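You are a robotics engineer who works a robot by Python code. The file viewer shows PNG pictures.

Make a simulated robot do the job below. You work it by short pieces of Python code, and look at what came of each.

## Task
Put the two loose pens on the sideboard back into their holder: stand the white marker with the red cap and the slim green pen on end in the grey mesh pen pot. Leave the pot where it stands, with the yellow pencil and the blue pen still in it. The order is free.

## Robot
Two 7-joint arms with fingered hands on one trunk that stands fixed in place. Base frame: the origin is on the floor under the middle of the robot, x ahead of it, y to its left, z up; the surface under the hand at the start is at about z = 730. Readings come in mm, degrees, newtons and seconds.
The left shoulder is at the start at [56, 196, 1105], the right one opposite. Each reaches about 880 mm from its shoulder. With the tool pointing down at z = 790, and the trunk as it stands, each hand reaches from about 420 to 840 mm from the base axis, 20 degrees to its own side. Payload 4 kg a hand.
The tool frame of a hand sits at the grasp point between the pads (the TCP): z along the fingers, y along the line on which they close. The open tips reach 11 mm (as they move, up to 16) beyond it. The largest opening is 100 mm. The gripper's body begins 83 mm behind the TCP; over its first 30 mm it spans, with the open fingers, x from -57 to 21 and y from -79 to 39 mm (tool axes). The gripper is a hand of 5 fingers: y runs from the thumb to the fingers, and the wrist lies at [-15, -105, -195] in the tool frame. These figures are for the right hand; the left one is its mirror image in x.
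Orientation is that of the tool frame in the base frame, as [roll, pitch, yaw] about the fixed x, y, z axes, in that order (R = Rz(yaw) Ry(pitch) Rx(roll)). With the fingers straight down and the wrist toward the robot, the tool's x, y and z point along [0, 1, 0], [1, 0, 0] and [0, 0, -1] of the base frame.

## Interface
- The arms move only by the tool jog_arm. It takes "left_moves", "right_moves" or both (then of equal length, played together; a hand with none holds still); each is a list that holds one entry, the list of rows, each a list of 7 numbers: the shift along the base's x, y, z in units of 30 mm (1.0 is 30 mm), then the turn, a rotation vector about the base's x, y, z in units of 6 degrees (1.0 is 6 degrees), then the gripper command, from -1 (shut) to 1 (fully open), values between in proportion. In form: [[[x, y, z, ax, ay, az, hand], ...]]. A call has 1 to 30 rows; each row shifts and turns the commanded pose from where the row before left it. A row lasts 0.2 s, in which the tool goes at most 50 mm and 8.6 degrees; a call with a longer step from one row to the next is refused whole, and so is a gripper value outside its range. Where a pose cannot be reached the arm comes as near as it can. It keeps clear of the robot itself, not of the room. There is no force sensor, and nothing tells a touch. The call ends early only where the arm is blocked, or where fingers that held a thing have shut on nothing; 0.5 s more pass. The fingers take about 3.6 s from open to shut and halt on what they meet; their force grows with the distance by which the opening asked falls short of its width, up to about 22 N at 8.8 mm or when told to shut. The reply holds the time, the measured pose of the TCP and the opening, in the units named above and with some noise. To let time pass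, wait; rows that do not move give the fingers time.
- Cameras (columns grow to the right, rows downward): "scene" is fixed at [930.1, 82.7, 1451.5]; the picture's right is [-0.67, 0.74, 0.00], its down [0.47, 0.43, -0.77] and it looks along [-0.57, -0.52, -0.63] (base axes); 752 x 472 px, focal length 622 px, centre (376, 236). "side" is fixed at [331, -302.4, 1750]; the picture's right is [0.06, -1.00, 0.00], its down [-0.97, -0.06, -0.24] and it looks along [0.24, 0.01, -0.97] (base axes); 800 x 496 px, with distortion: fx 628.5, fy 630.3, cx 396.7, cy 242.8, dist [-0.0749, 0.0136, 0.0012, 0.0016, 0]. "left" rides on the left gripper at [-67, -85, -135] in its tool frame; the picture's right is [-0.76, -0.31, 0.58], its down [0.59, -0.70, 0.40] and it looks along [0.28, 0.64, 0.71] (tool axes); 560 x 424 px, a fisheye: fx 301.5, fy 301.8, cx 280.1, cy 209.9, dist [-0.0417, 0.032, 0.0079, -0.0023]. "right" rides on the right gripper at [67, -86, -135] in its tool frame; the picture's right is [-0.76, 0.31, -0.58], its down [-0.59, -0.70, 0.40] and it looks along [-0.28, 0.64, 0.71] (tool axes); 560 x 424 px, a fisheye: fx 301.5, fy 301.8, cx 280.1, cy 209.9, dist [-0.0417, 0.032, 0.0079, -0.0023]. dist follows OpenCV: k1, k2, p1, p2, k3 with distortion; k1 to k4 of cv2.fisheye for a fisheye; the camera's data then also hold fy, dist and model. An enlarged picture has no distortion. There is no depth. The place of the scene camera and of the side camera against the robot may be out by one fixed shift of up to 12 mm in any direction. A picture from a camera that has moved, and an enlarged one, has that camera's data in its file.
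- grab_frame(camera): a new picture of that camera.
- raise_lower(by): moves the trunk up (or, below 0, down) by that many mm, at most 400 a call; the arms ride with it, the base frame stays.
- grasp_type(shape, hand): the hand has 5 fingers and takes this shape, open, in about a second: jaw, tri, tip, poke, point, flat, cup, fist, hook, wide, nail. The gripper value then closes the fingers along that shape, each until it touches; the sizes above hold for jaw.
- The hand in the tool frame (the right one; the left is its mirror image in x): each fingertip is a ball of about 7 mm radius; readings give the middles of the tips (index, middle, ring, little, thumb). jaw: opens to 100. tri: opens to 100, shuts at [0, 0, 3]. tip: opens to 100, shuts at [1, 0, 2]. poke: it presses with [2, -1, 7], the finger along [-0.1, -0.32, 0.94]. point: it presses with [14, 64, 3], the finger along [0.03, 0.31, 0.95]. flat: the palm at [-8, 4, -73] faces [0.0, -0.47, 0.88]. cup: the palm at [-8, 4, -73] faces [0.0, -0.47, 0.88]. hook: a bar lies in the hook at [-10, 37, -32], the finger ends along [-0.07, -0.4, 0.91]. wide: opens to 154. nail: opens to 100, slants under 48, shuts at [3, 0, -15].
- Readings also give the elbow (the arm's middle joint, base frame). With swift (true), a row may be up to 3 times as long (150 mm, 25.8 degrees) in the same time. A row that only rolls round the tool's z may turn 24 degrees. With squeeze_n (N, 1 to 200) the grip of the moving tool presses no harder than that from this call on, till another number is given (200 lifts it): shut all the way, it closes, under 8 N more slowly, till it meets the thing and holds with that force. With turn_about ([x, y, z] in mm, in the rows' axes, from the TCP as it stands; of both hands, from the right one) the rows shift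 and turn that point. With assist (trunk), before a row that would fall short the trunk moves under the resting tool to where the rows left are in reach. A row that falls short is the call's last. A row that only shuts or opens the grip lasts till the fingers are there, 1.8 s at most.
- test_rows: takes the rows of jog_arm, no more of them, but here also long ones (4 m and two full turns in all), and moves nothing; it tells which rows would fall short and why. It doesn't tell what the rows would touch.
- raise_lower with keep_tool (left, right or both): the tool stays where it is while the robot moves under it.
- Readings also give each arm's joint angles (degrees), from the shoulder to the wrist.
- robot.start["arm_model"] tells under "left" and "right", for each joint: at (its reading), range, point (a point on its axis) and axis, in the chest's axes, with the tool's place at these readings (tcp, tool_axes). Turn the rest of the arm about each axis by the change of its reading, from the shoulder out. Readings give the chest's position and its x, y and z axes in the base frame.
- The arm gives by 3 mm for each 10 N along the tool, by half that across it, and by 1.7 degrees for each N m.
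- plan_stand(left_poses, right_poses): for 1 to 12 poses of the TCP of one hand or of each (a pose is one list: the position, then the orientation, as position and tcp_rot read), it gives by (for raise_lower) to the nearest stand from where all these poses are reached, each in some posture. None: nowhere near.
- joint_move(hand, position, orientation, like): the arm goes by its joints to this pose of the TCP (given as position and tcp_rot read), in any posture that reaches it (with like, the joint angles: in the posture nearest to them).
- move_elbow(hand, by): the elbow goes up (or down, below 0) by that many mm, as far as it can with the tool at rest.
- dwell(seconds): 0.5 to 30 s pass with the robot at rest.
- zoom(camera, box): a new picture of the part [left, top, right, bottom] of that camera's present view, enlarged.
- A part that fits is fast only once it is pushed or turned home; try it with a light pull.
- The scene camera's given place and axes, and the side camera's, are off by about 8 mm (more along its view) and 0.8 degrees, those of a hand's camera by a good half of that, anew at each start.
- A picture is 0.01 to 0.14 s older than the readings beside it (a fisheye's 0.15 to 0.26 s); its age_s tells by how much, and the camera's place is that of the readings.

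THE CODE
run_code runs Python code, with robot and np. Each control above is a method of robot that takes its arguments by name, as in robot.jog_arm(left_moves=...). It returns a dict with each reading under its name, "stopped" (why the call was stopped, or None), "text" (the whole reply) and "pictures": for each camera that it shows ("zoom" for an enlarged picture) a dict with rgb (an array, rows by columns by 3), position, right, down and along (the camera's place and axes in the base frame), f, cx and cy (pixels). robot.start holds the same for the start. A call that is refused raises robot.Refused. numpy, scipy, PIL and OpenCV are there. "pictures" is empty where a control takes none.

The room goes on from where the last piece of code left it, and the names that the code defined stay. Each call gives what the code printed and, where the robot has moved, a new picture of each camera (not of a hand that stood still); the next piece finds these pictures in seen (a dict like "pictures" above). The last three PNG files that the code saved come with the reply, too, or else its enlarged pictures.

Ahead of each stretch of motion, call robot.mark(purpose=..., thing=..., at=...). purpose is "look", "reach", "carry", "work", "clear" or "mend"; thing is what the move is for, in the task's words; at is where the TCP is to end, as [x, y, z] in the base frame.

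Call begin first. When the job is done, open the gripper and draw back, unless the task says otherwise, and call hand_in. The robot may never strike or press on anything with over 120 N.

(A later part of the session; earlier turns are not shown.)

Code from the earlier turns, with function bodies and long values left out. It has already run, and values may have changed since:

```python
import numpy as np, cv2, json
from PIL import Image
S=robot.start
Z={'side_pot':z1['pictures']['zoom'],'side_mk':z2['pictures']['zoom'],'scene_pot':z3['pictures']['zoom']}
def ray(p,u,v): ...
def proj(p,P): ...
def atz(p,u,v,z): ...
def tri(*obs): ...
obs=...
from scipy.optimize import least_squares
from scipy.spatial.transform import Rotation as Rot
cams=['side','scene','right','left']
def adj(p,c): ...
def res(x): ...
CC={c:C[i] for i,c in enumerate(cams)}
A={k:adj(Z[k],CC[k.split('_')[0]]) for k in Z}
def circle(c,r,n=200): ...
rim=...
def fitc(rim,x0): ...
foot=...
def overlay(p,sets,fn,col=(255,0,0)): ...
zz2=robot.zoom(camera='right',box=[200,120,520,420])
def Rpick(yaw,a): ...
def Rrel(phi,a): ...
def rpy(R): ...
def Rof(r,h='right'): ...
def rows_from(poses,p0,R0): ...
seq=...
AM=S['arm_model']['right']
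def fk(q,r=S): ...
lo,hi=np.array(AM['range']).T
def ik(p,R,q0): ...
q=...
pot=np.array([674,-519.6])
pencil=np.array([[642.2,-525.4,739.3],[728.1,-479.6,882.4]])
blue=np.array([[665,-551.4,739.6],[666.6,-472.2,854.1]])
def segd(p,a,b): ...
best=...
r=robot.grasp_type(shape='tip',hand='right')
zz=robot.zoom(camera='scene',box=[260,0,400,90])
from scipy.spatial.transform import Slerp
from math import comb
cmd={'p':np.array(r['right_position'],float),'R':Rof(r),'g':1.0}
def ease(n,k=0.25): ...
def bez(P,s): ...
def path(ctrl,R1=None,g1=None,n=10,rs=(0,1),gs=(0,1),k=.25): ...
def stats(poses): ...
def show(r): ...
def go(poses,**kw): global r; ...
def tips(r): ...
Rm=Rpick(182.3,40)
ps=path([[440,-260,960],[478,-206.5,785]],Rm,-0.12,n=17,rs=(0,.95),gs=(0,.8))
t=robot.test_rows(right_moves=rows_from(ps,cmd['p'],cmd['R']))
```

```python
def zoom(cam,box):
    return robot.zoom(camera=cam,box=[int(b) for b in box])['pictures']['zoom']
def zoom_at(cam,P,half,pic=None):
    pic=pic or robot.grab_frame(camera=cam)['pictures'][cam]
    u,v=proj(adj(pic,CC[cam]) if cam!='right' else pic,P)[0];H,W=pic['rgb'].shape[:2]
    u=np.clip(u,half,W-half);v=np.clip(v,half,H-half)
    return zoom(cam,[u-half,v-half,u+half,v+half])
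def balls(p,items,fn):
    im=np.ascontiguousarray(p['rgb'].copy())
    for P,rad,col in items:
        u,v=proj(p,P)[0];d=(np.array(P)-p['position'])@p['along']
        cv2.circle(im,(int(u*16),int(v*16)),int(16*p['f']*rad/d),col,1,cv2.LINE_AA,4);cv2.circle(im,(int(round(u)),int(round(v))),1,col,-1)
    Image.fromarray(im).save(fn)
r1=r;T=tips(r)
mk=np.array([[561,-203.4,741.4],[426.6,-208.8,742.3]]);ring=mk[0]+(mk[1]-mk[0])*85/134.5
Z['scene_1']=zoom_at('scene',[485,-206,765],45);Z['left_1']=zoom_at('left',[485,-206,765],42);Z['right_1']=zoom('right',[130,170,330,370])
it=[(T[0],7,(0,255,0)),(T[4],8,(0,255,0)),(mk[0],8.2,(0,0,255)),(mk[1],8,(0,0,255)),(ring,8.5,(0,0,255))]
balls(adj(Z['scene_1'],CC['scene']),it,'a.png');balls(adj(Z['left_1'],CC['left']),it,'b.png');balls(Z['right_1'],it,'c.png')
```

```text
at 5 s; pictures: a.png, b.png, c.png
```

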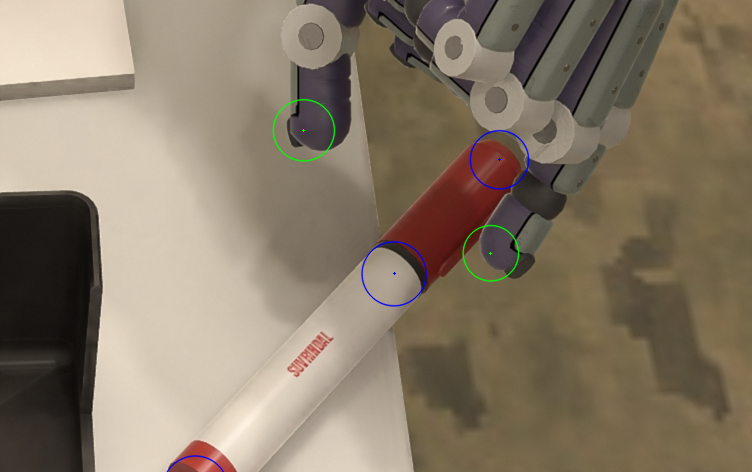

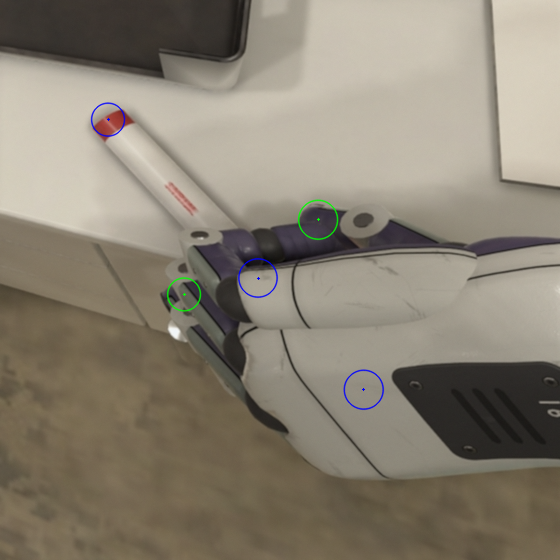

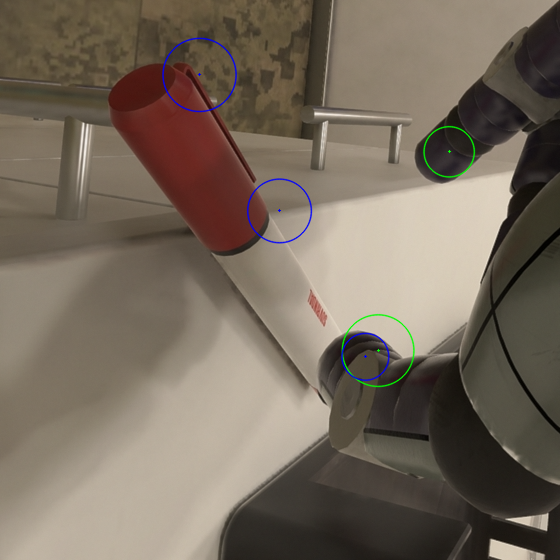

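```python
Z['right_1b']=zoom('right',[50,180,290,424])
Z['left_tips']=zoom('left',[180,150,400,400])
Z['side_tips']=zoom('side',[110,85,230,235])
for k in ['right_1b','left_tips','side_tips']: print({a:b for a,b in Z[k].items() if a!='rgb'})
```

```text
{'position': array([ 342.8, -297.8,  845.4]), 'right': array([0.2 , 0.32, 0.93]), 'down': array([ 0.73, -0.67,  0.07]), 'along': array([ 0.65,  0.67, -0.37]), 'f': 432.2, 'cx': 542.2, 'cy': 55.1, 'age_s': 0.222}
{'position': array([ 428.1, -154.5, 1344.5]), 'right': array([-0.31, -0.76, -0.58]), 'down': array([-0.7 ,  0.59, -0.4 ]), 'along': array([ 0.64,  0.28, -0.71]), 'f': 555.3, 'cx': 254.4, 'cy': 118.9, 'age_s': 0.201}
{'position': array([ 331. , -302.4, 1750. ]), 'right': array([ 0.06, -1.  ,  0.  ]), 'down': array([-0.97, -0.06, -0.24]), 'along': array([ 0.24,  0.01, -0.97]), 'f': 2047.1, 'cx': 1151.2, 'cy': 524.9, 'age_s': 0.023}
at 5 s; pictures: 039_zoom.png, 040_zoom.png, 041_zoom.png
```

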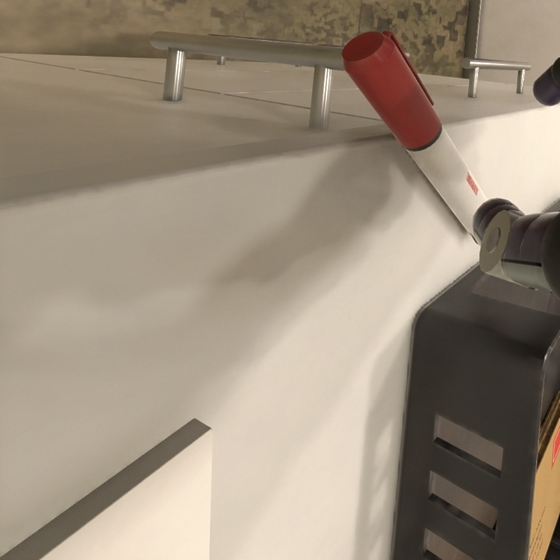

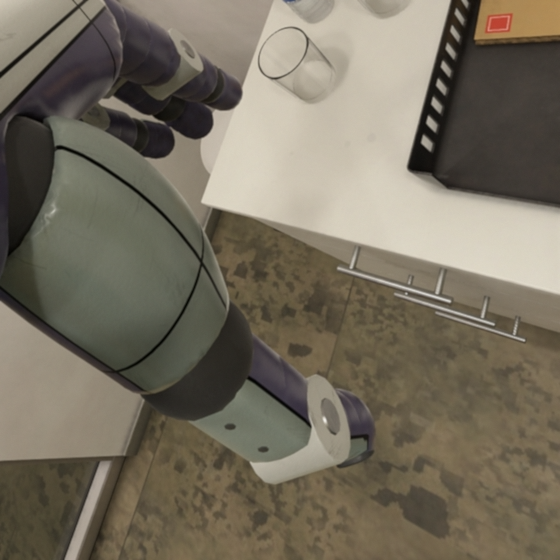

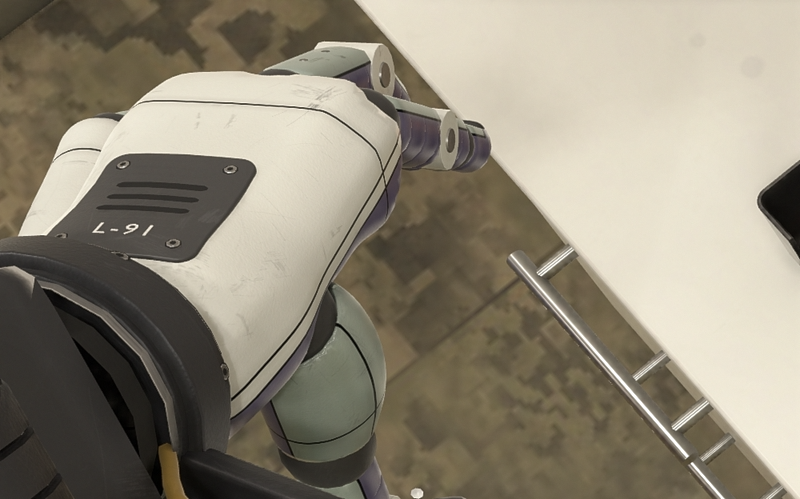

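```python
Z['scene_L']=zoom('scene',[500,20,700,200]);Z['scene_R0']=zz['pictures']['zoom'];Z['right_0']=zz2['pictures']['zoom']
TL=np.array(S['left_position'])+np.array(S['left_fingertips'])@Rof(S,'left').T
TR0=tips(S);TR0t=np.array(S['right_position'])+np.array([[0.9,55.5,-0.3],[-0.7,-58.3,2.7]])@Rof(S).T
known=[(TL[0],'scene_L',186,357),(TL[1],'scene_L',234,398),(TL[2],'scene_L',289,407),(TL[3],'scene_L',370,353),
(TR0t[0],'scene_R0',290,363),(TR0t[1],'scene_R0',585,245),(T[4],'scene_1',320,122),(T[0],'scene_1',506,243),
(T[0],'right_1',441,157),(T[4],'right_1',355,367),(TR0[0],'right_0',127,136),(TR0[1],'right_0',145,154),(TR0[2],'right_0',168,168),
(TL[0],'left_tips',223,92),(TL[1],'left_tips',195,121),(TL[2],'left_tips',155,140),(TL[4],'left_tips',342,425),(TL[0],'side_tips',467,146),(T[4],'left_1',318,224)]
obs['padc3'].append(('right_1b',211,429))
obs['cap']=[('right_1',142,89),('right_mk',179,392),('side_mk',384,428),('left_mk',358,387)]
obs['ring']=[('right_1',241,234),('scene_mk',409,183),('side_mk',388,304),('right_mk',282,327),('left_mk',262,285)]
obs['tail']=[('side_mk',394,85),('scene_mk',222,383),('right_mk',428,235),('left_mk',119,134)]
def adjc(p,c):
    q=dict(p);B=np.array([p['right'],p['down'],p['along']]).T
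    q['position']=np.array(p['position'])+B@c[:3];B2=B@Rot.from_rotvec(np.radians(c[3:])).as_matrix()
    q['right'],q['down'],q['along']=B2.T;return q
def bundle():
    global CK,PT,A
    names=list(obs)
    X0=np.array([tri(*[(Z[k],u,v) for k,u,v in obs[n]])[0] for n in names])
    grp={k:(k.split('_')[0],tuple(np.round(Z[k]['position'],1))) for k in Z if k[0] in 'rl'};G=sorted(set(grp.values()))
    def cam(x,k):
        c=x[:24].reshape(4,6)[cams.index(k.split('_')[0])]
        if k in grp: i=24+6*G.index(grp[k]);c=c+x[i:i+6]
        return adjc(Z[k],c)
    o=24+6*len(G)
    def res(x):
        Cm={k:cam(x,k) for k in Z};X=x[o:].reshape(-1,3)
        r=list(x[:24]/np.r_[[7,7,10,.5,.5,.5]*2,[3,3,4,.3,.3,.3]*2])+list(x[24:o]/np.tile([.3,.3,.3,.08,.08,.08],len(G)))
        for n,P in zip(names,X):
            for k,u,v in obs[n]: r+=list((proj(Cm[k],P)[0]-[u,v])/(1.5 if n!='eraser' else 3))
        for P,k,u,v in known:
            d=(P-Cm[k]['position'])@Cm[k]['along'];r+=list((proj(Cm[k],P)[0]-[u,v])*d/Cm[k]['f']/0.9)
        return np.array(r)
    s=least_squares(res,np.r_[np.zeros(o),X0.ravel()]);sd=np.sqrt(np.diag(np.linalg.inv(s.jac.T@s.jac)))
    CK={c:s.x[6*i:6*i+6] for i,c in enumerate(cams)};print(s.x[:24].reshape(4,6),s.cost)
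    PT={n:s.x[o+3*i:o+3+3*i] for i,n in enumerate(names)}
    for i,n in enumerate(names): print(n,PT[n],sd[o+3*i:o+3+3*i])
    print(s.fun[-2*len(known):].reshape(-1,2).T)
    A={k:cam(s.x,k) for k in Z}
    for c in cams: A[c]=adjc(S['pictures'][c],CK[c])
bundle()
o_,d_=ray(A['right_1b'],195,418);P=PT['padc3'];tt=(P[:2]-o_[:2])@d_[:2]/(d_[:2]@d_[:2]);print('surface',o_+tt*d_)
print(fitc(rim,[680,-510,830,42])[0],fitc(foot,[680,-510,732,40])[0])
```

```text
[[ 2.73 -4.65  2.98  0.02 -0.2   0.39]
 [ 5.49  4.2  -8.54  0.3  -0.75 -0.33]
 [ 3.51 -0.59  8.13  0.03  0.08 -0.46]
 [ 0.76  1.19 -2.37  0.04  0.21 -0.24]] 30.409453183234557
pen tip [ 631.28 -434.82  731.69] [0.76 0.85 1.25]
pen click [ 522.18 -526.03  734.34] [0.86 0.92 1.36]
pencil tip [ 733.09 -483.51  879.73] [0.76 0.95 1.07]
blue tip [ 671.31 -476.36  851.28] [0.73 0.85 1.04]
padc1 [ 585.17 -405.51  735.36] [0.73 0.75 1.17]
padc2 [ 515.89 -485.15  736.11] [0.77 0.81 1.24]
eraser [ 647.32 -530.59  735.7 ] [1.12 1.42 2.07]
knob [ 479.06 -173.62  670.19] [0.74 0.65 1.24]
padc3 [ 472.83 -308.28  735.24] [0.6  0.55 0.72]
cap [ 428.42 -212.32  736.88] [0.64 0.59 0.84]
ring [ 476.89 -210.92  739.22] [0.57 0.5  0.63]
tail [ 563.89 -206.89  736.88] [0.64 0.57 0.92]
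[[ 0.82  0.37  0.26 -0.23 -0.82 -0.17  0.55  0.64 -1.63  0.12  0.04 -0.28  0.79  0.3  -0.02  0.99 -0.73  0.51 -0.48]
 [ 0.22 -1.17  0.28  0.26 -0.66 -0.7   0.04  0.56  0.    0.19 -0.05 -0.02  0.11  0.72 -0.29  0.08 -0.28 -0.01  0.45]]
surface [ 472.85 -308.12  728.45]
[ 678.94 -524.29  823.67   42.33] [ 679.26 -524.24  733.23   42.13]
at 5 s; pictures: 042_zoom.png
```

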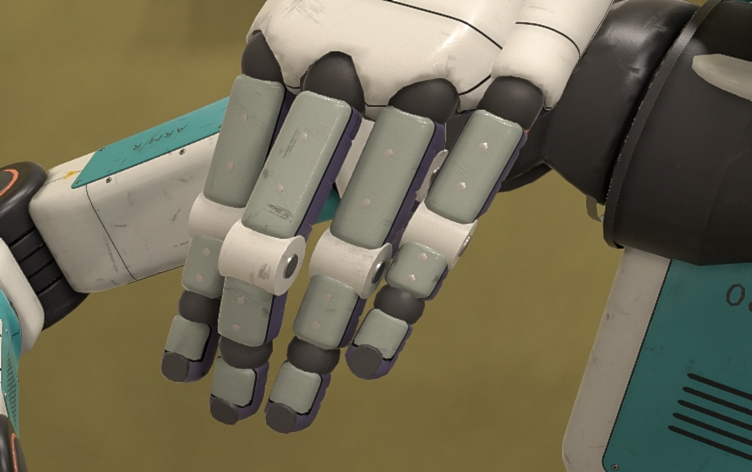

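```python
robot.mark(purpose='reach',thing='white marker with the red cap',at=[480,-210.5,741])
ps=path([[480,-210.7,770],[480,-210.7,742]],None,-0.34,n=6,k=.4);stats(ps);go(ps);print(tips(r))
Z['right_2']=zoom('right',[180,190,340,350]);Z['scene_2']=zoom_at('scene',[485,-210,745],40)
```

```text
rows 6 max step 11.834159150634541 7.278821343786817e-15
stopped None clock 6.4
  position [481.0, -209.5, 741.6]
  tcp_rot [-179.7, 39.9, -177.5]
  opening 28.5
  fingertips [[0.0, 23.8, 3.4], [-9.5, -12.2, -32.9], [-22.7, -17.3, -41.0], [-33.2, -16.0, -49.4], [0.3, -23.2, 1.5]]
  joint angles [8.6, 54.2, -18.1, 117.3, 73.1, -45.7, -82.1]
  elbow [91.1, -468.0, 897.8]
  chest [36.6, -1.2, 1107.2]  cmd [ 480.  -210.7  742. ] [-180.    40.  -177.7]
[[ 482.22 -185.64  738.9 ]
 [ 467.68 -222.12  772.98]
 [ 472.81 -226.96  787.68]
 [ 475.42 -225.5   800.86]
 [ 482.67 -232.66  740.35]]
at 6 s; pictures: scene, right, side, 044_zoom.png, 046_zoom.png
```

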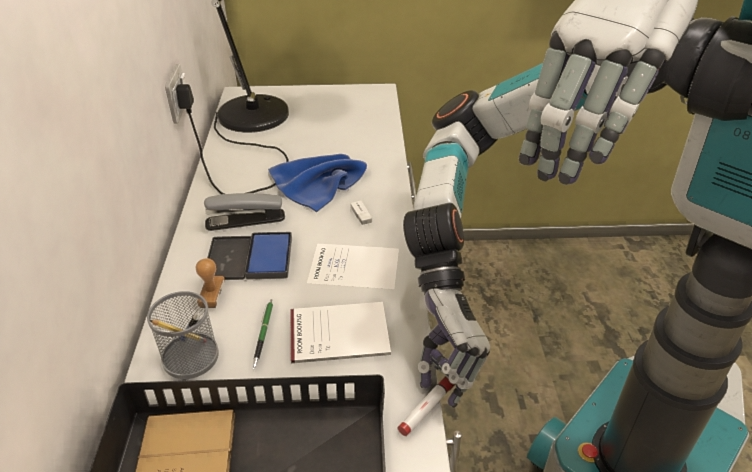

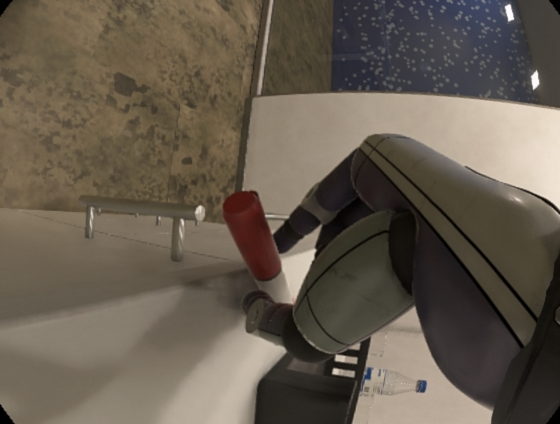

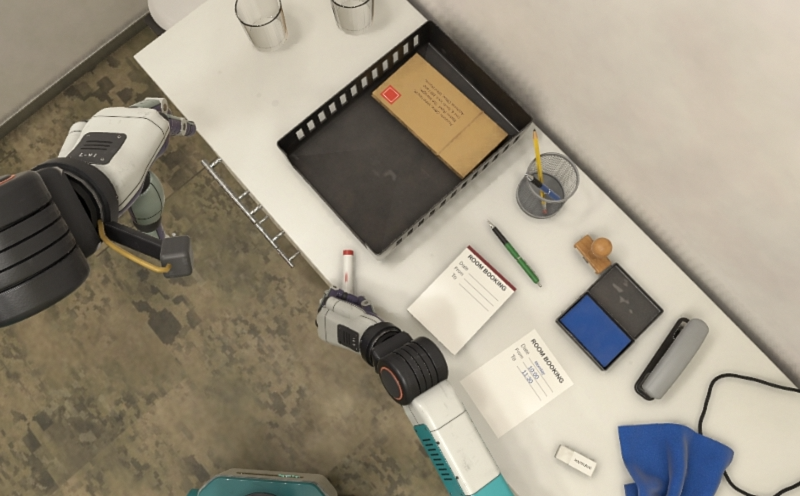

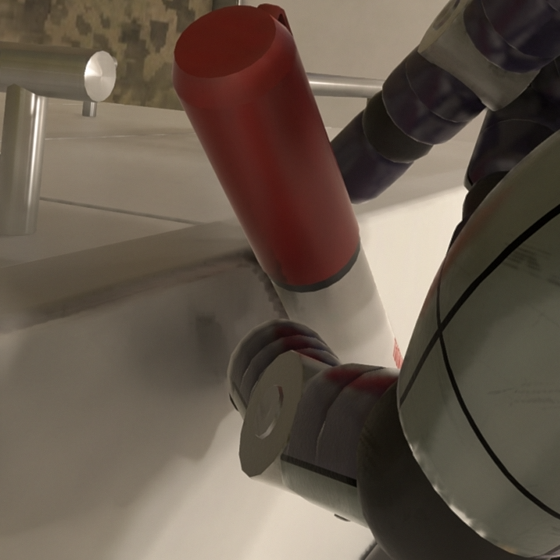

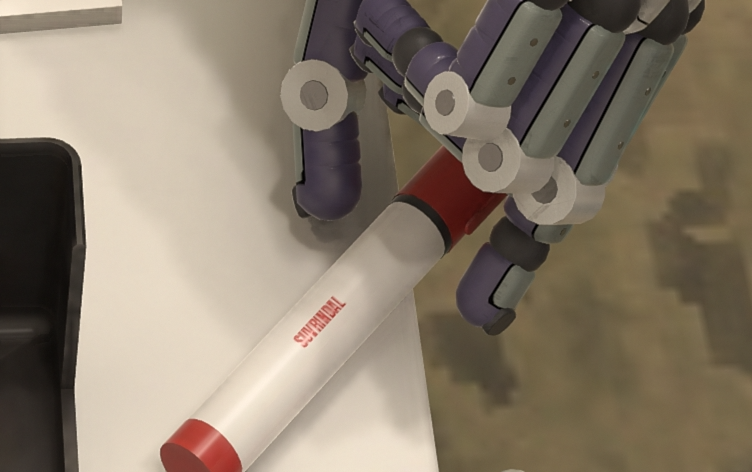

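```python
T2=tips(r)
obs['ring'].append(('right_2',318,266));obs['cap'].append(('right_2',226,41));obs['knob'].append(('right_2',100,77))
known+=[(T2[4],'right_2',281,374),(T2[0],'right_2',361,170),(T2[4],'scene_2',329,188),(T2[0],'scene_2',484,299)]
bundle();print(T2[[0,4]])
print(tri((A['right_2'],281,374),(A['scene_2'],329,188)),tri((A['right_2'],361,170),(A['scene_2'],484,299)))
```

```text
[[ 2.59 -5.42  4.14 -0.03 -0.2   0.35]
 [ 6.07  4.5  -7.41  0.35 -0.78 -0.37]
 [ 3.39 -0.84  9.02  0.09  0.01 -0.52]
 [ 0.9   0.98 -2.27 -0.01  0.2  -0.27]] 65.61459259200868
pen tip [ 631.02 -434.26  732.67] [0.69 0.77 1.18]
pen click [ 522.24 -525.34  735.42] [0.81 0.84 1.3 ]
pencil tip [ 732.75 -482.78  880.25] [0.71 0.91 1.01]
blue tip [ 671.06 -475.71  851.9 ] [0.68 0.81 0.99]
padc1 [ 584.99 -405.06  736.34] [0.66 0.67 1.1 ]
padc2 [ 515.92 -484.59  737.19] [0.71 0.73 1.18]
eraser [ 647.11 -529.8   736.69] [1.08 1.36 2.03]
knob [ 478.73 -173.51  671.6 ] [0.51 0.47 0.61]
padc3 [ 472.8  -307.93  736.23] [0.51 0.45 0.62]
cap [ 428.06 -212.43  738.56] [0.53 0.47 0.56]
ring [ 477.2  -211.67  740.46] [0.47 0.39 0.44]
tail [ 563.59 -206.89  737.8 ] [0.53 0.48 0.81]
[[ 0.83  0.4   0.33 -0.1  -0.84 -0.02  0.43  0.56 -1.97 -0.39  0.29  0.02  1.15  0.25 -0.08  0.92 -0.85  0.33 -0.47 -0.47  0.59  0.52  1.18]
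 [ 0.17 -1.18  0.27  0.21 -0.66 -0.63  0.73  1.32 -0.18  0.26  0.34  0.44  0.61  0.71 -0.31  0.05 -0.18 -0.07  0.46  2.45 -1.12 -0.57  0.36]]
[[ 482.22 -185.64  738.9 ]
 [ 482.67 -232.66  740.35]]
(array([ 482.8, -231.6,  740.1]), [1.2, 1.2]) (array([ 482.5, -186.8,  738.7]), [0.0, 0.0])
at 6 s; pictures: none, as the robot has not moved
```

```python
p=cmd['p']+[0,-1.3,-1.0]
go([(p,cmd['R'],-0.5),(p,cmd['R'],-1.0)],squeeze_n=10);print(tips(r))
Z['right_3']=zoom('right',[180,190,340,350]);Z['scene_3']=zoom_at('scene',[485,-210,745],40)
```

```text
stopped None clock 7.6
  position [480.2, -209.9, 740.5]
  tcp_rot [-179.7, 39.9, -177.5]
  opening 13.9
  fingertips [[1.1, 11.8, 2.5], [-8.9, -16.2, -42.4], [-23.4, -20.3, -49.0], [-30.6, -17.3, -57.9], [-0.9, -15.7, 2.1]]
  joint angles [8.4, 54.3, -18.0, 117.3, 73.1, -45.6, -82.2]
  elbow [91.0, -467.8, 896.1]
  chest [36.5, -1.2, 1107.2]  cmd [ 480. -212.  741.] [-180.    40.  -177.7]
[[ 480.48 -198.09  737.83]
 [ 460.49 -226.75  778.8 ]
 [ 467.54 -230.51  793.18]
 [ 467.23 -227.48  804.62]
 [ 482.87 -225.51  739.53]]
at 8 s; pictures: scene, right, side, 049_zoom.png, 051_zoom.png
```

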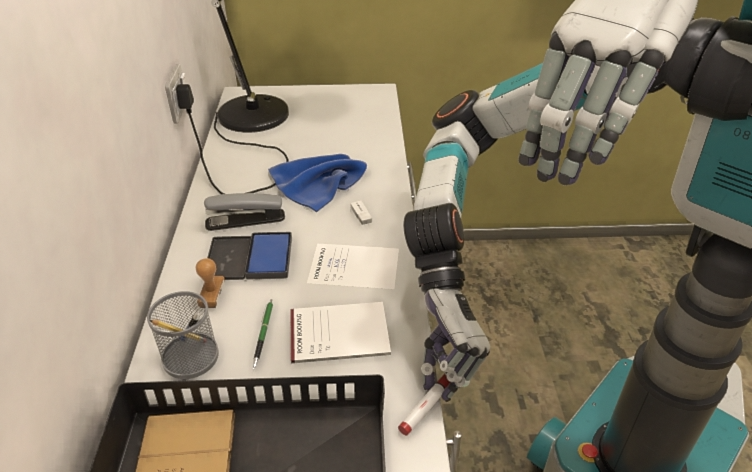

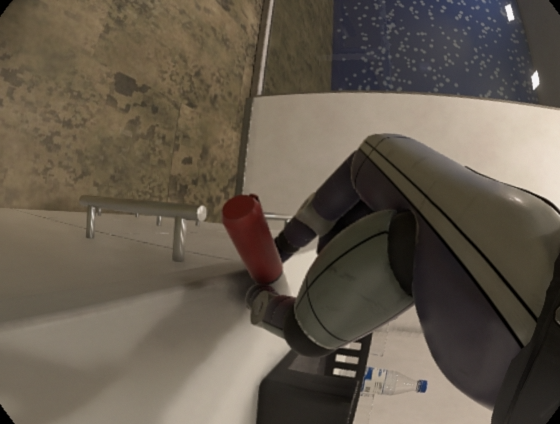

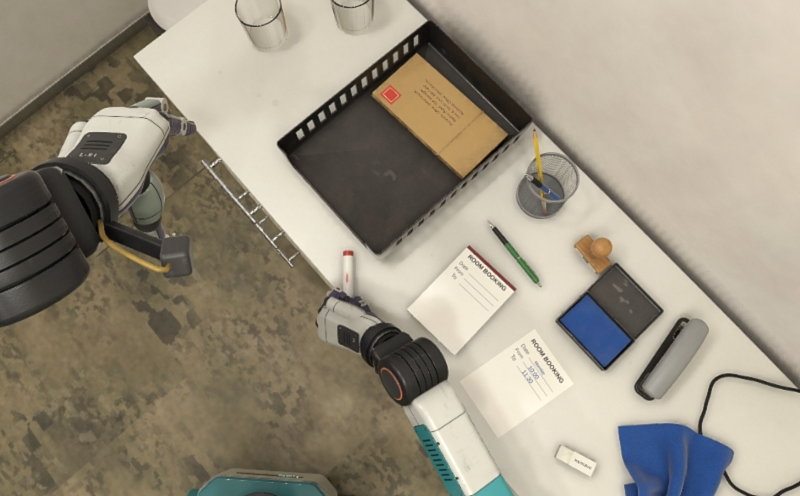

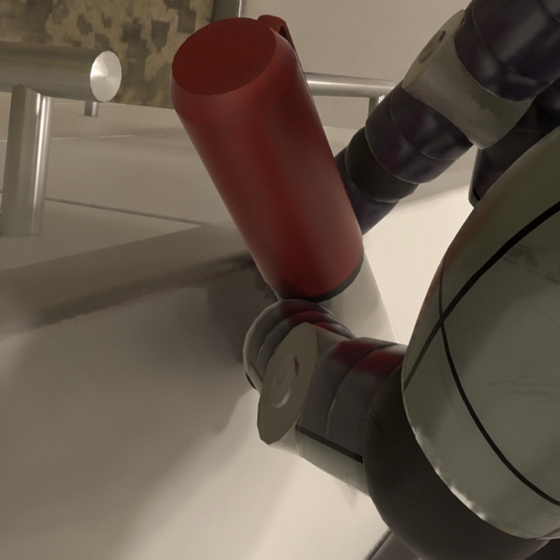

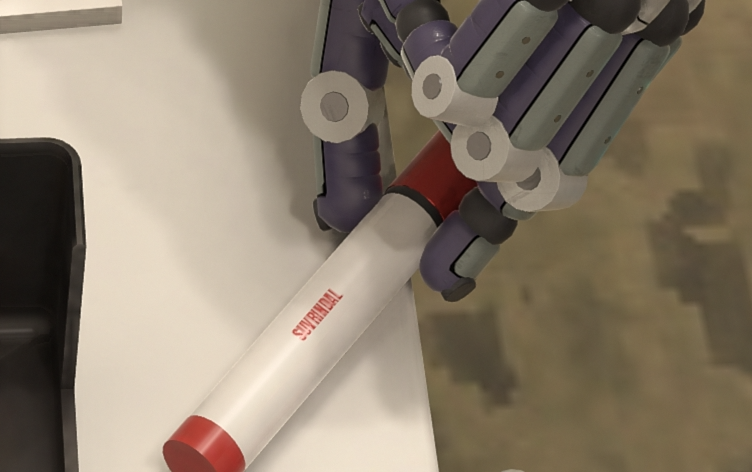

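```python
r3=r
robot.mark(purpose='carry',thing='white marker with the red cap',at=[694,-532,846])
ps=path([[480,-212,800],[480,-222,835]],None,None,n=7,k=.45);stats(ps);go(ps);print(tips(r))
Z['right_4']=zoom('right',[180,190,340,350]);Z['scene_4']=zoom_at('scene',[495,-220,835],48)
```

```text
rows 7 max step 24.577343234755098 0.0
stopped None clock 10.5
  position [480.1, -223.0, 835.2]
  tcp_rot [-179.8, 39.9, -177.5]
  opening 11.9
  fingertips [[0.8, 11.0, 3.1], [-8.2, -15.4, -46.9], [-23.2, -18.9, -51.9], [-31.4, -17.6, -60.1], [-1.0, -16.0, 2.2]]
  joint angles [13.1, 61.9, -11.8, 124.6, 79.6, -51.8, -73.7]
  elbow [103.3, -495.1, 942.4]
  chest [36.6, -1.2, 1107.1]  cmd [ 480. -222.  835.] [-180.    40.  -177.7]
[[ 481.02 -211.96  832.28]
 [ 456.96 -239.26  876.48]
 [ 465.4  -242.38  889.95]
 [ 466.37 -241.01  901.49]
 [ 482.94 -238.9   834.2 ]]
at 11 s; pictures: scene, right, side, 054_zoom.png, 056_zoom.png
```

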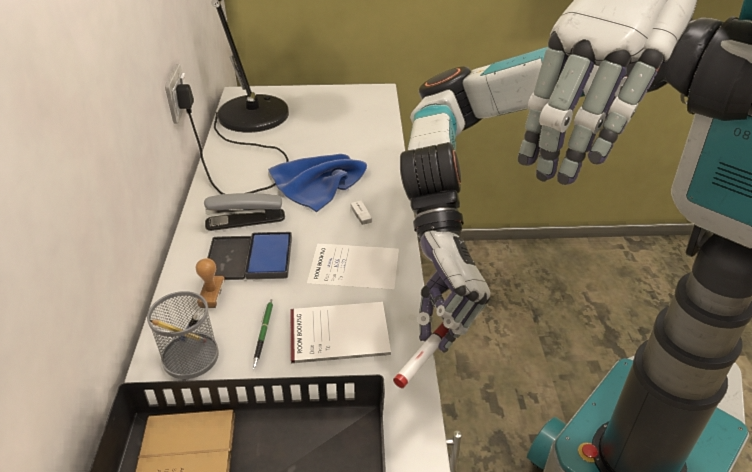

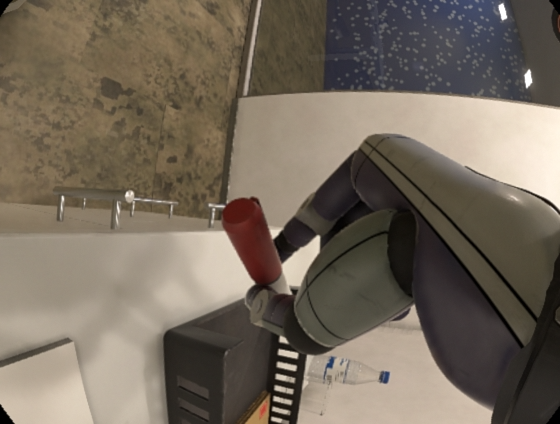

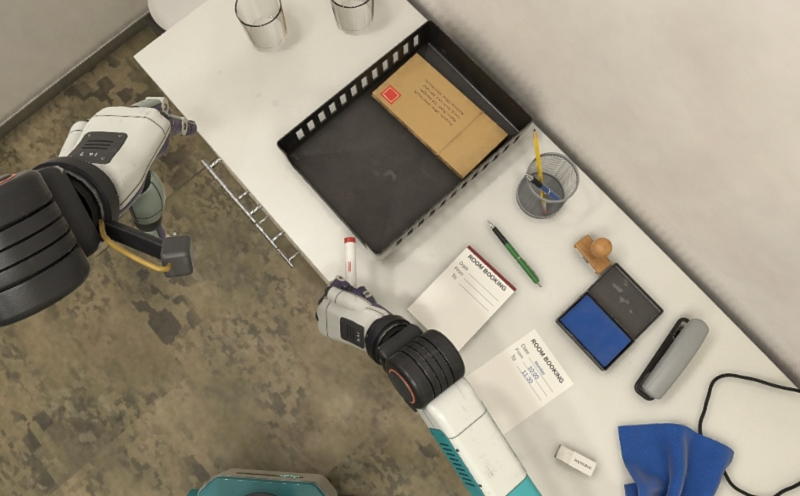

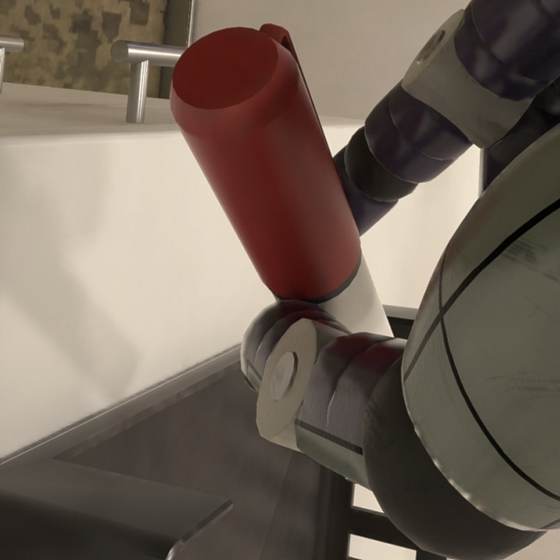

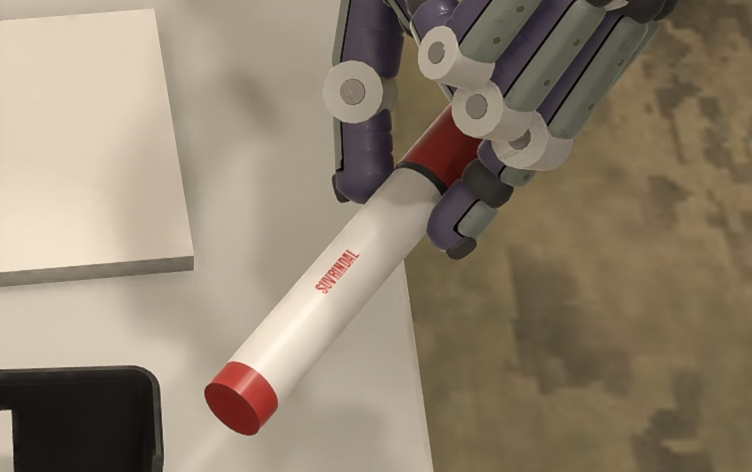

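```python
Z['side_4']=zoom_at('side',[530,-220,835],40);Z['left_4']=zoom_at('left',[530,-220,835],40)
def cal(k): return adjc(Z[k],CK[k.split('_')[0]])
potf=fitc(rim,[680,-510,830,42])[0];print(potf,fitc(foot,[680,-510,732,40])[0]);pot=potf[:2]
bb=tri((A['scene_pot'],248,270),(A['right_pot'],351,338),(A['left_pot'],347,286))[0]
pencil=np.array([PT['eraser'],PT['pencil tip']]);blue=np.array([bb,PT['blue tip']]);print(pencil,blue)
best=sorted([(round(float(min(38-np.hypot(x,y),segd(pot+[x,y],pencil[0,:2],pencil[1,:2])-4,segd(pot+[x,y],blue[0,:2],blue[1,:2])-5.5)),1),x,y) for x in range(-35,36) for y in range(-35,36)])[::-1];print(best[:3])
for u,v in[(380,35),(799,443)]: print('backedge',atz(A['side_pot'],u,v,729.5))
print('stamp top',tri((A['side_pot'],562,361),(A['scene_pot'],328,28),(A['right_pot'],409,471)))
```

```text
[ 678.71 -523.53  824.37   42.24] [ 678.99 -523.44  734.16   42.02]
[[ 647.11 -529.8   736.69]
 [ 732.75 -482.78  880.25]] [[ 670.1  -555.7   737.1 ]
 [ 671.06 -475.71  851.9 ]]
[(19.6, 17, -7), (19.2, 17, -6), (19.2, 17, -8)]
backedge [ 813.51 -511.39  729.5 ]
backedge [ 550.72 -776.26  729.5 ]
stamp top (array([ 579.8, -608.6,  790.5]), [0.6, 0.6, 1.1])
at 11 s; pictures: 059_zoom.png, 061_zoom.png
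```

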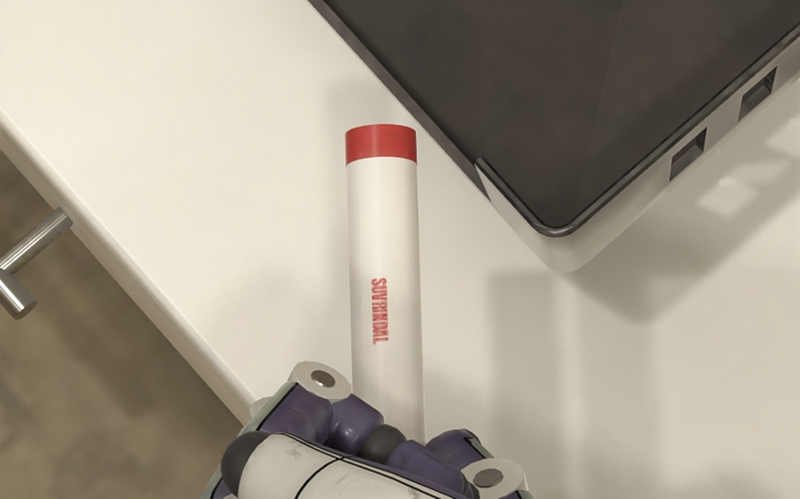

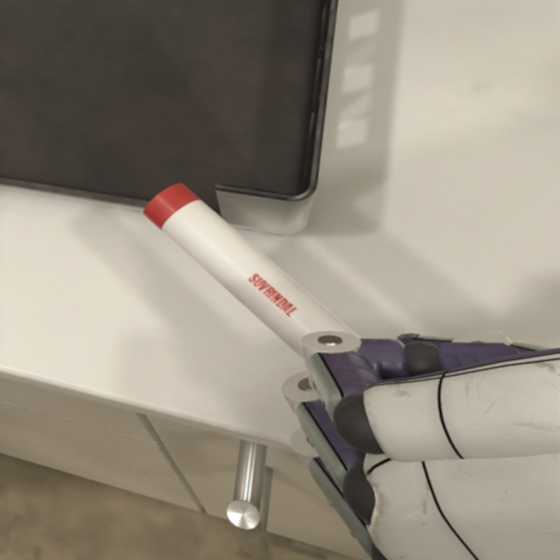

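```python
tail,e=tri((cal('side_4'),380,129),(cal('left_4'),162,197),(cal('scene_4'),233,410));print(tail,e)
rg,e=tri((cal('scene_4'),420,181),(cal('right_4'),319,278));print(rg,e)
P4=np.array(r['right_position']);R4=Rof(r)
o_,d_=ray(cal('right_4'),225,68);ts=np.linspace(80,180,1001);cp=o_+ts[:,None]*d_;cp=cp[np.argmin(abs(np.linalg.norm(cp-tail,axis=1)-135.6))];print(cp)
tail_t=R4.T@(tail-P4);d_t=R4.T@(tail-cp);d_t/=np.linalg.norm(d_t);print(tail_t,d_t)
def align(R,d_t,want=(0,0,-1)):
    d=R@d_t;w=np.array(want,float);w/=np.linalg.norm(w);ax=np.cross(d,w)
    return Rot.from_rotvec(ax/np.linalg.norm(ax)*np.arctan2(np.linalg.norm(ax),d@w)).as_matrix()@R
Rr=align(Rrel(45,40),d_t);gap=pot+[16.5,-7.5]
pa=np.r_[gap,848]-Rr@tail_t;print(pa,rpy(Rr))
ps=path([[480,-300,920],[570,-570,990],pa+[-20,-12,25],pa],Rr,None,n=26,rs=(0,.93),k=.15);stats(ps)
tl=np.array([p+R@tail_t for p,R,g in ps]);print(tl.round(0))
print('clear',min(min(segd(x,*pencil),segd(x,*blue)) for x in tl))
t=robot.test_rows(right_moves=rows_from(ps,cmd['p'],cmd['R']));print(t['text'])
```

```text
[ 563.1 -216.   829.6] [0.0, 0.3, 0.3]
[ 477.  -227.6  835.4] [1.9, 1.9]
[ 428.46 -231.42  834.52]
[-60.26   3.57  57.67] [-0.74  0.07  0.67]
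[ 695.15 -534.62  931.41] [-173.78  -47.86   40.31]
rows 26 max step 20.34597331932017 7.418840708114537
[[ 563. -218.  831.]
 [ 563. -226.  835.]
 [ 564. -240.  842.]
 [ 566. -261.  849.]
 [ 568. -284.  856.]
 [ 570. -307.  861.]
 [ 572. -329.  866.]
 [ 574. -351.  869.]
 [ 576. -372.  872.]
 [ 578. -393.  873.]
 [ 580. -412.  875.]
 [ 583. -431.  876.]
 [ 586. -448.  877.]
 [ 589. -465.  877.]
 [ 594. -480.  877.]
 [ 599. -494.  877.]
 [ 605. -506.  877.]
 [ 613. -517.  877.]
 [ 622. -527.  876.]
 [ 633. -534.  874.]
 [ 646. -538.  872.]
 [ 661. -538.  867.]
 [ 677. -536.  861.]
 [ 688. -534.  855.]
 [ 694. -532.  850.]
 [ 695. -531.  848.]]
clear 37.22218132479802
every row is in reach
right fingertips at the last pose, as now bent (base frame): [[705.0, -539.0, 930.0], [657.0, -552.0, 957.0], [645.0, -559.0, 950.0], [637.0, -568.0, 949.0], [685.0, -521.0, 930.0]]
at 11 s; pictures: scene, side
```

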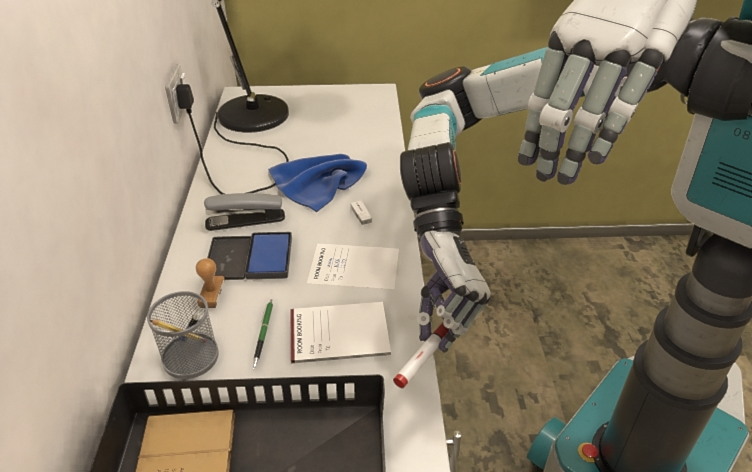

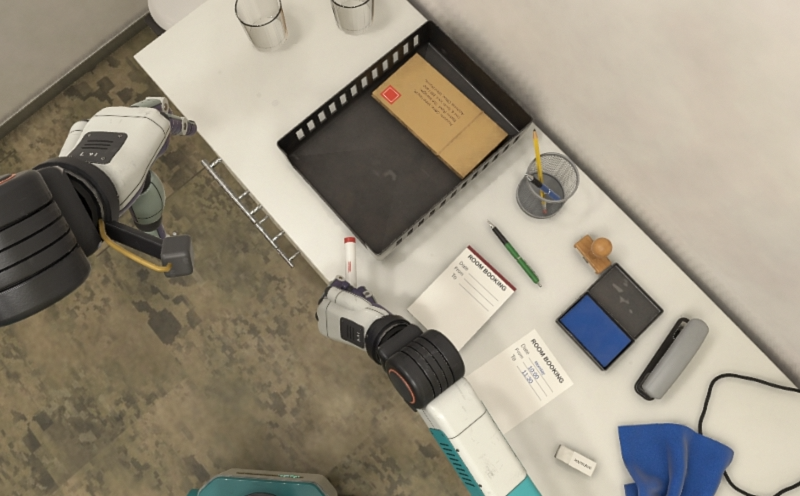

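```python
def wall(P): return (np.array(P)[...,:2]-[813.5,-511.4])@np.array([-0.710,0.704])
wc=min(wall(p+R@np.array([-15,-105,-195])) for p,R,g in ps);print('wrist-wall',wc)
assert wc>100
robot.mark(purpose='carry',thing='white marker with the red cap',at=[695,-534.5,842])
go(ps)
Z['right_5']=zoom('right',[150,150,390,390]);Z['scene_5']=zoom_at('scene',[690,-530,880],70);Z['left_5']=zoom_at('left',[690,-530,850],45)
```

```text
wrist-wall 164.58324354451617
stopped stopped in row 10 (right hand): the held thing left the tool; the commanded pose is now the measured one clock 13.2
  position [508.8, -344.8, 909.0]
  tcp_rot [152.9, 10.8, 131.1]
  opening 0.1
  fingertips [[2.0, 5.8, 1.2], [-8.4, -10.7, -32.7], [-24.2, -17.5, -40.2], [-34.7, -16.6, -49.3], [-0.1, -7.6, 3.2]]
  joint angles [-2.8, 63.5, 17.9, 113.9, 95.2, -46.7, -40.9]
  elbow [63.1, -506.3, 958.2]
  chest [36.9, -1.3, 1107.1]  cmd [ 695.15 -534.62  931.41] [-173.78  -47.86   40.31]
clock: 13.2
left_position: [512.3, -88.8, 1208.3]
left_tcp_rot: [-179.9, 0.1, 89.9]
left_opening: 100.0
left_shape: jaw
left_fingertips: [[-5.8, 55.0, 0.0], [11.3, 57.3, 3.6], [28.1, 58.3, 0.1], [43.5, 52.8, -20.9], [-0.1, -58.5, 2.9]]
left_joint angles: [115.0, 3.0, -59.2, 82.8, 65.4, -115.2, 68.9]
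left_elbow: [373.9, 186.2, 1228.2]
right_position: [508.8, -344.8, 909.0]
right_tcp_rot: [152.9, 10.8, 131.1]
right_opening: 0.1
right_shape: tip
right_fingertips: [[2.0, 5.8, 1.2], [-8.4, -10.7, -32.7], [-24.2, -17.5, -40.2], [-34.7, -16.6, -49.3], [-0.1, -7.6, 3.2]]
right_joint angles: [-2.8, 63.5, 17.9, 113.9, 95.2, -46.7, -40.9]
right_elbow: [63.1, -506.3, 958.2]
right joints allow a turn about the tool's z of: [120.0, -170.0]
trunk travel left (down, up): [-304.0, 443.0]
chest position: [36.9, -1.3, 1107.1]
chest axes: [[0.9929, 0.0009, -0.1189], [-0.0009, 1.0, 0.0002], [0.1189, -0.0001, 0.9929]]
stopped in row 10 (right hand): the held thing left the tool; the commanded pose is now the measured one
at 13 s; pictures: scene, right, side, 065_zoom.png, 067_zoom.png, 069_zoom.png
```

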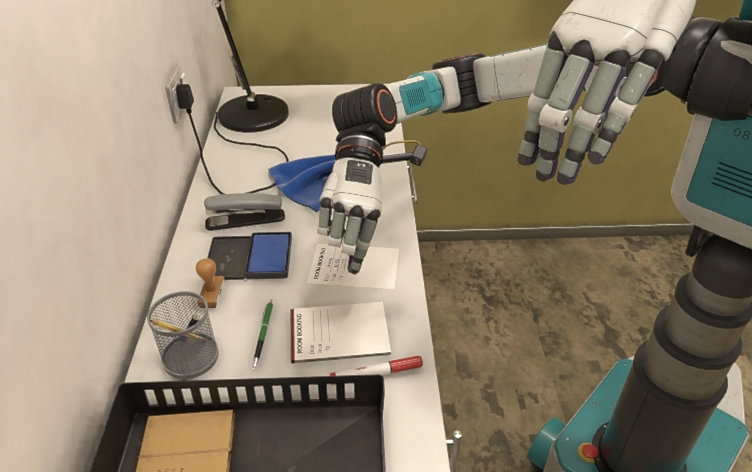

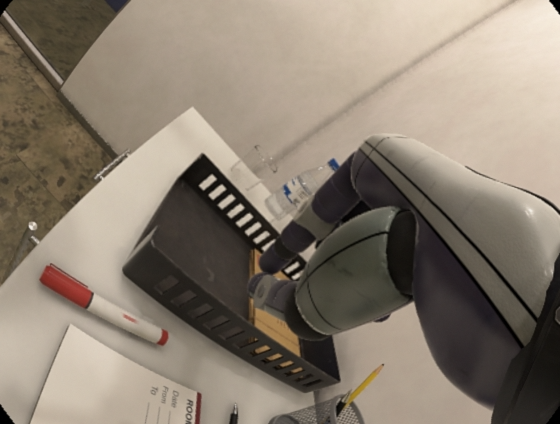

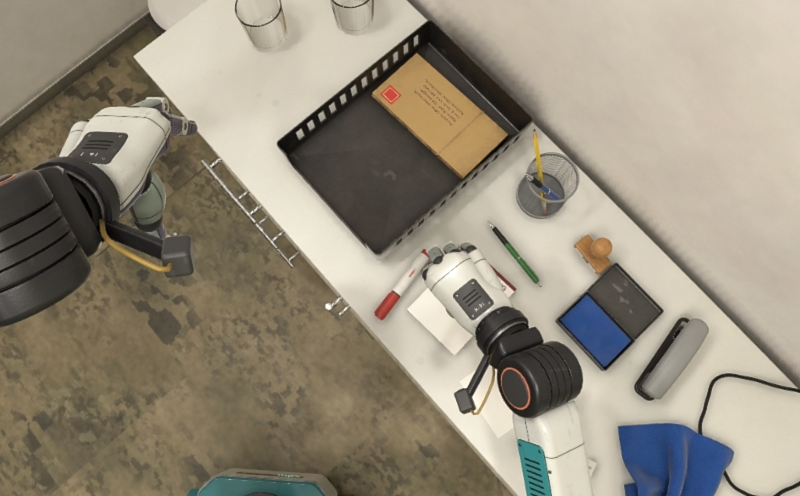

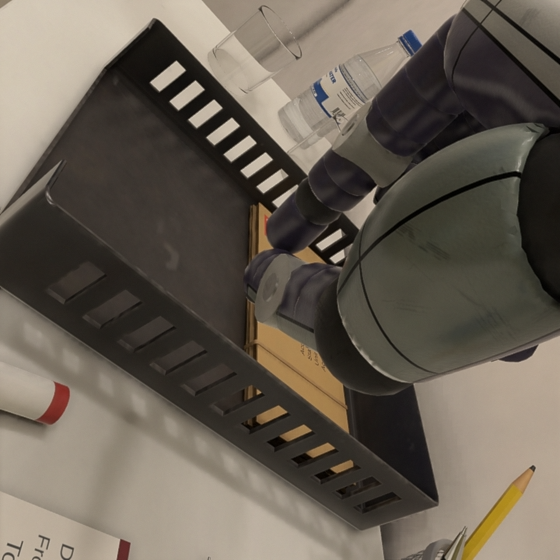

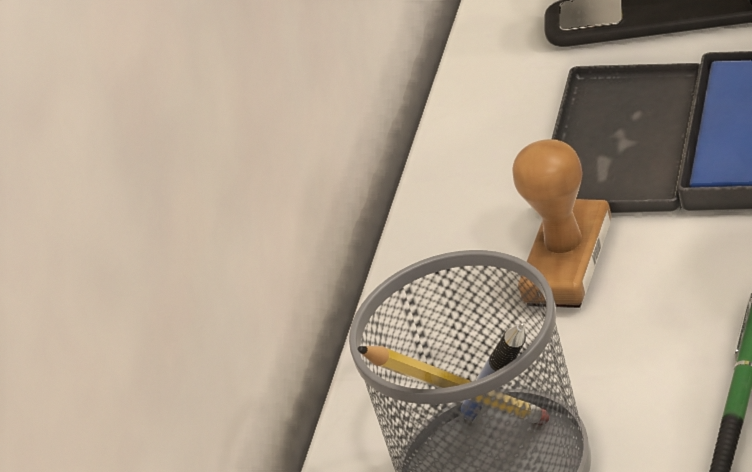

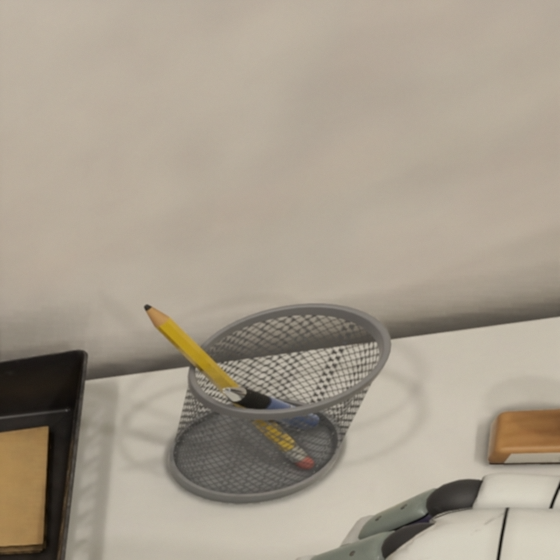

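```python
cmd.update(p=np.array(r['right_position'],float),R=Rof(r),g=-1.0)
M=[505,-298,738]
Z['right_6']=zoom('right',[25,230,205,410]);Z['side_6']=zoom_at('side',M,55);Z['left_6']=zoom_at('left',M,45)
```

```text
at 13 s; pictures: 071_zoom.png, 073_zoom.png, 075_zoom.png
```

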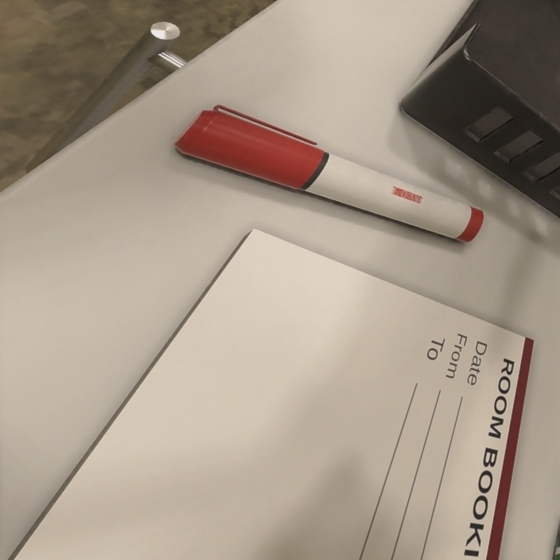

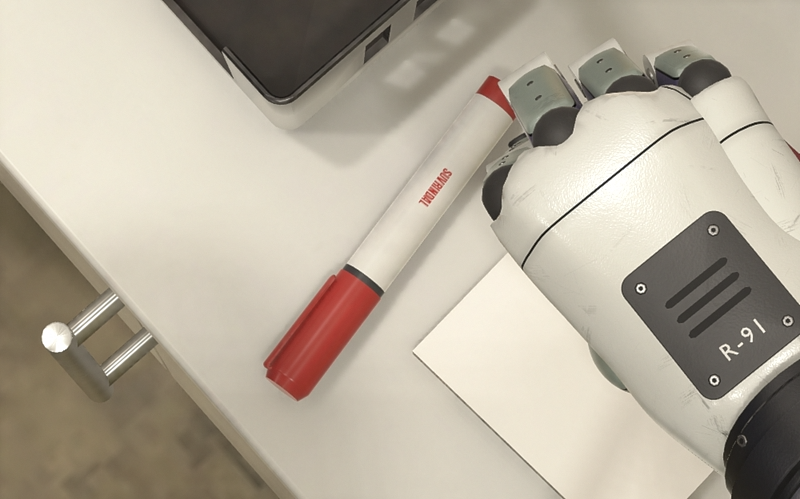

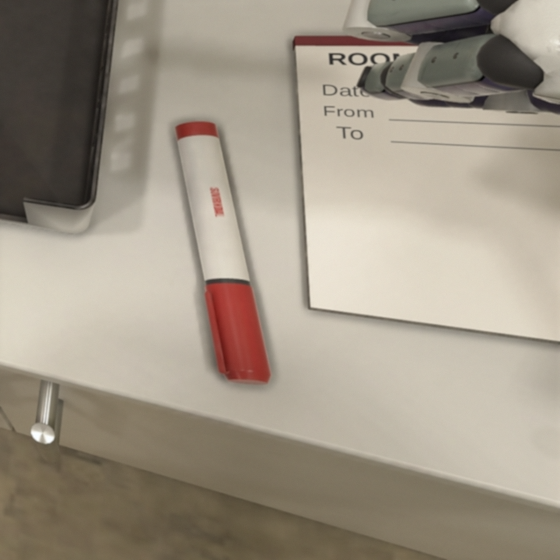

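```python
obs['knob']+=[('right_6',165,31),('side_6',56,337),('left_6',43,433)]
obs['padc3']+=[('right_6',254,229),('side_6',413,351),('left_6',310,307)]
obs['padc1']+=[('right_6',534,339),('left_6',295,36)]
obs['cap2']=[('right_6',188,131),('side_6',285,389),('left_6',247,379)]
obs['tail2']=[('right_6',475,226),('side_6',506,87),('left_6',196,125)]
obs['ring2']=[('right_6',316,171),('side_6',364,280),('left_6',227,283)]
bundle()
def st(P): P=np.array(P);return np.array([P[:2]@[0.710,-0.704],P[:2]@[0.704,0.710],P[2]])
tc=tri((A['side_6'],280,103),(A['left_6'],90,205),(A['right_6'],466,54));print(tc,st(tc[0]))
for n in('cap2','ring2','tail2','padc3','padc1'):print(n,st(PT[n]))
u=PT['cap2']-PT['tail2'];print(np.linalg.norm(u),np.degrees(np.arctan2(u[1],u[0])));u/=np.linalg.norm(u)
for n in('padc3','padc1'):
    v=PT[n]-PT['tail2'];print(n,'along',v@u,'across',v[0]*u[1]-v[1]*u[0])
v=tc[0]-PT['tail2'];print('tray along',v[:2]@u[:2],'across',v[0]*u[1]-v[1]*u[0])
print('dia',np.linalg.norm(atz(A['side_6'],348,262,738)-atz(A['side_6'],385,290,738)),np.linalg.norm(atz(A['left_6'],205,279,738)-atz(A['left_6'],249,281,738)))
```

```text
[[ 2.13 -5.91  4.23 -0.06 -0.17  0.35]
 [ 6.04  4.53 -7.44  0.35 -0.78 -0.37]
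 [ 3.02 -0.94  8.92  0.11  0.08 -0.47]
 [ 0.92  0.9  -2.47 -0.03  0.19 -0.29]] 71.89246740624402
pen tip [ 630.96 -434.4   732.55] [0.68 0.74 1.14]
pen click [ 522.14 -525.48  735.33] [0.78 0.8  1.26]
pencil tip [ 732.72 -482.89  880.19] [0.7  0.87 0.98]
blue tip [ 671.02 -475.81  851.84] [0.67 0.77 0.96]
padc1 [ 584.95 -405.11  736.44] [0.61 0.59 0.91]
padc2 [ 515.82 -484.72  737.12] [0.69 0.7  1.15]
eraser [ 647.05 -529.95  736.58] [1.07 1.33 2.  ]
knob [ 478.49 -173.57  671.39] [0.48 0.45 0.58]
padc3 [ 472.62 -308.13  735.89] [0.47 0.39 0.57]
cap [ 427.92 -212.52  738.36] [0.5  0.46 0.55]
ring [ 477.08 -211.76  740.26] [0.46 0.38 0.42]
tail [ 563.51 -207.    737.64] [0.52 0.47 0.79]
cap2 [ 456.64 -263.69  735.94] [0.59 0.51 1.33]
tail2 [ 569.63 -337.45  738.23] [0.78 0.58 1.52]
ring2 [ 496.78 -289.67  738.25] [0.65 0.51 1.36]
[[ 0.84  0.41  0.34 -0.09 -0.84 -0.03  0.43  0.57 -1.76 -0.07  0.52  0.23  1.35  0.29 -0.03  0.99 -0.9   0.33 -0.56 -0.16  0.82  0.52  1.19]
 [ 0.17 -1.18  0.27  0.21 -0.62 -0.58  0.76  1.35 -0.17  0.23  0.31  0.39  0.55  0.74 -0.29  0.05 -0.25  0.05  0.49  2.49 -1.06 -0.55  0.39]]
(array([ 547.3, -259. ,  794.3]), [0.8, 0.3, 0.6]) [570.92 201.41 794.3 ]
cap2 [509.85 134.25 735.94]
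ring2 [556.64 144.07 738.25]
tail2 [642.01 161.43 738.23]
padc3 [552.48 113.96 735.89]
padc1 [700.51 124.18 736.44]
134.96260765002265 146.8637307775746
padc3 along 97.29079767088797 across -28.46865520135648
padc1 along -49.76611273424273 across -48.27458493156513
tray along 61.577742594363265 across 53.47615291696622
dia 16.618926831814182 16.671789716808156
at 13 s; pictures: none, as the robot has not moved
```

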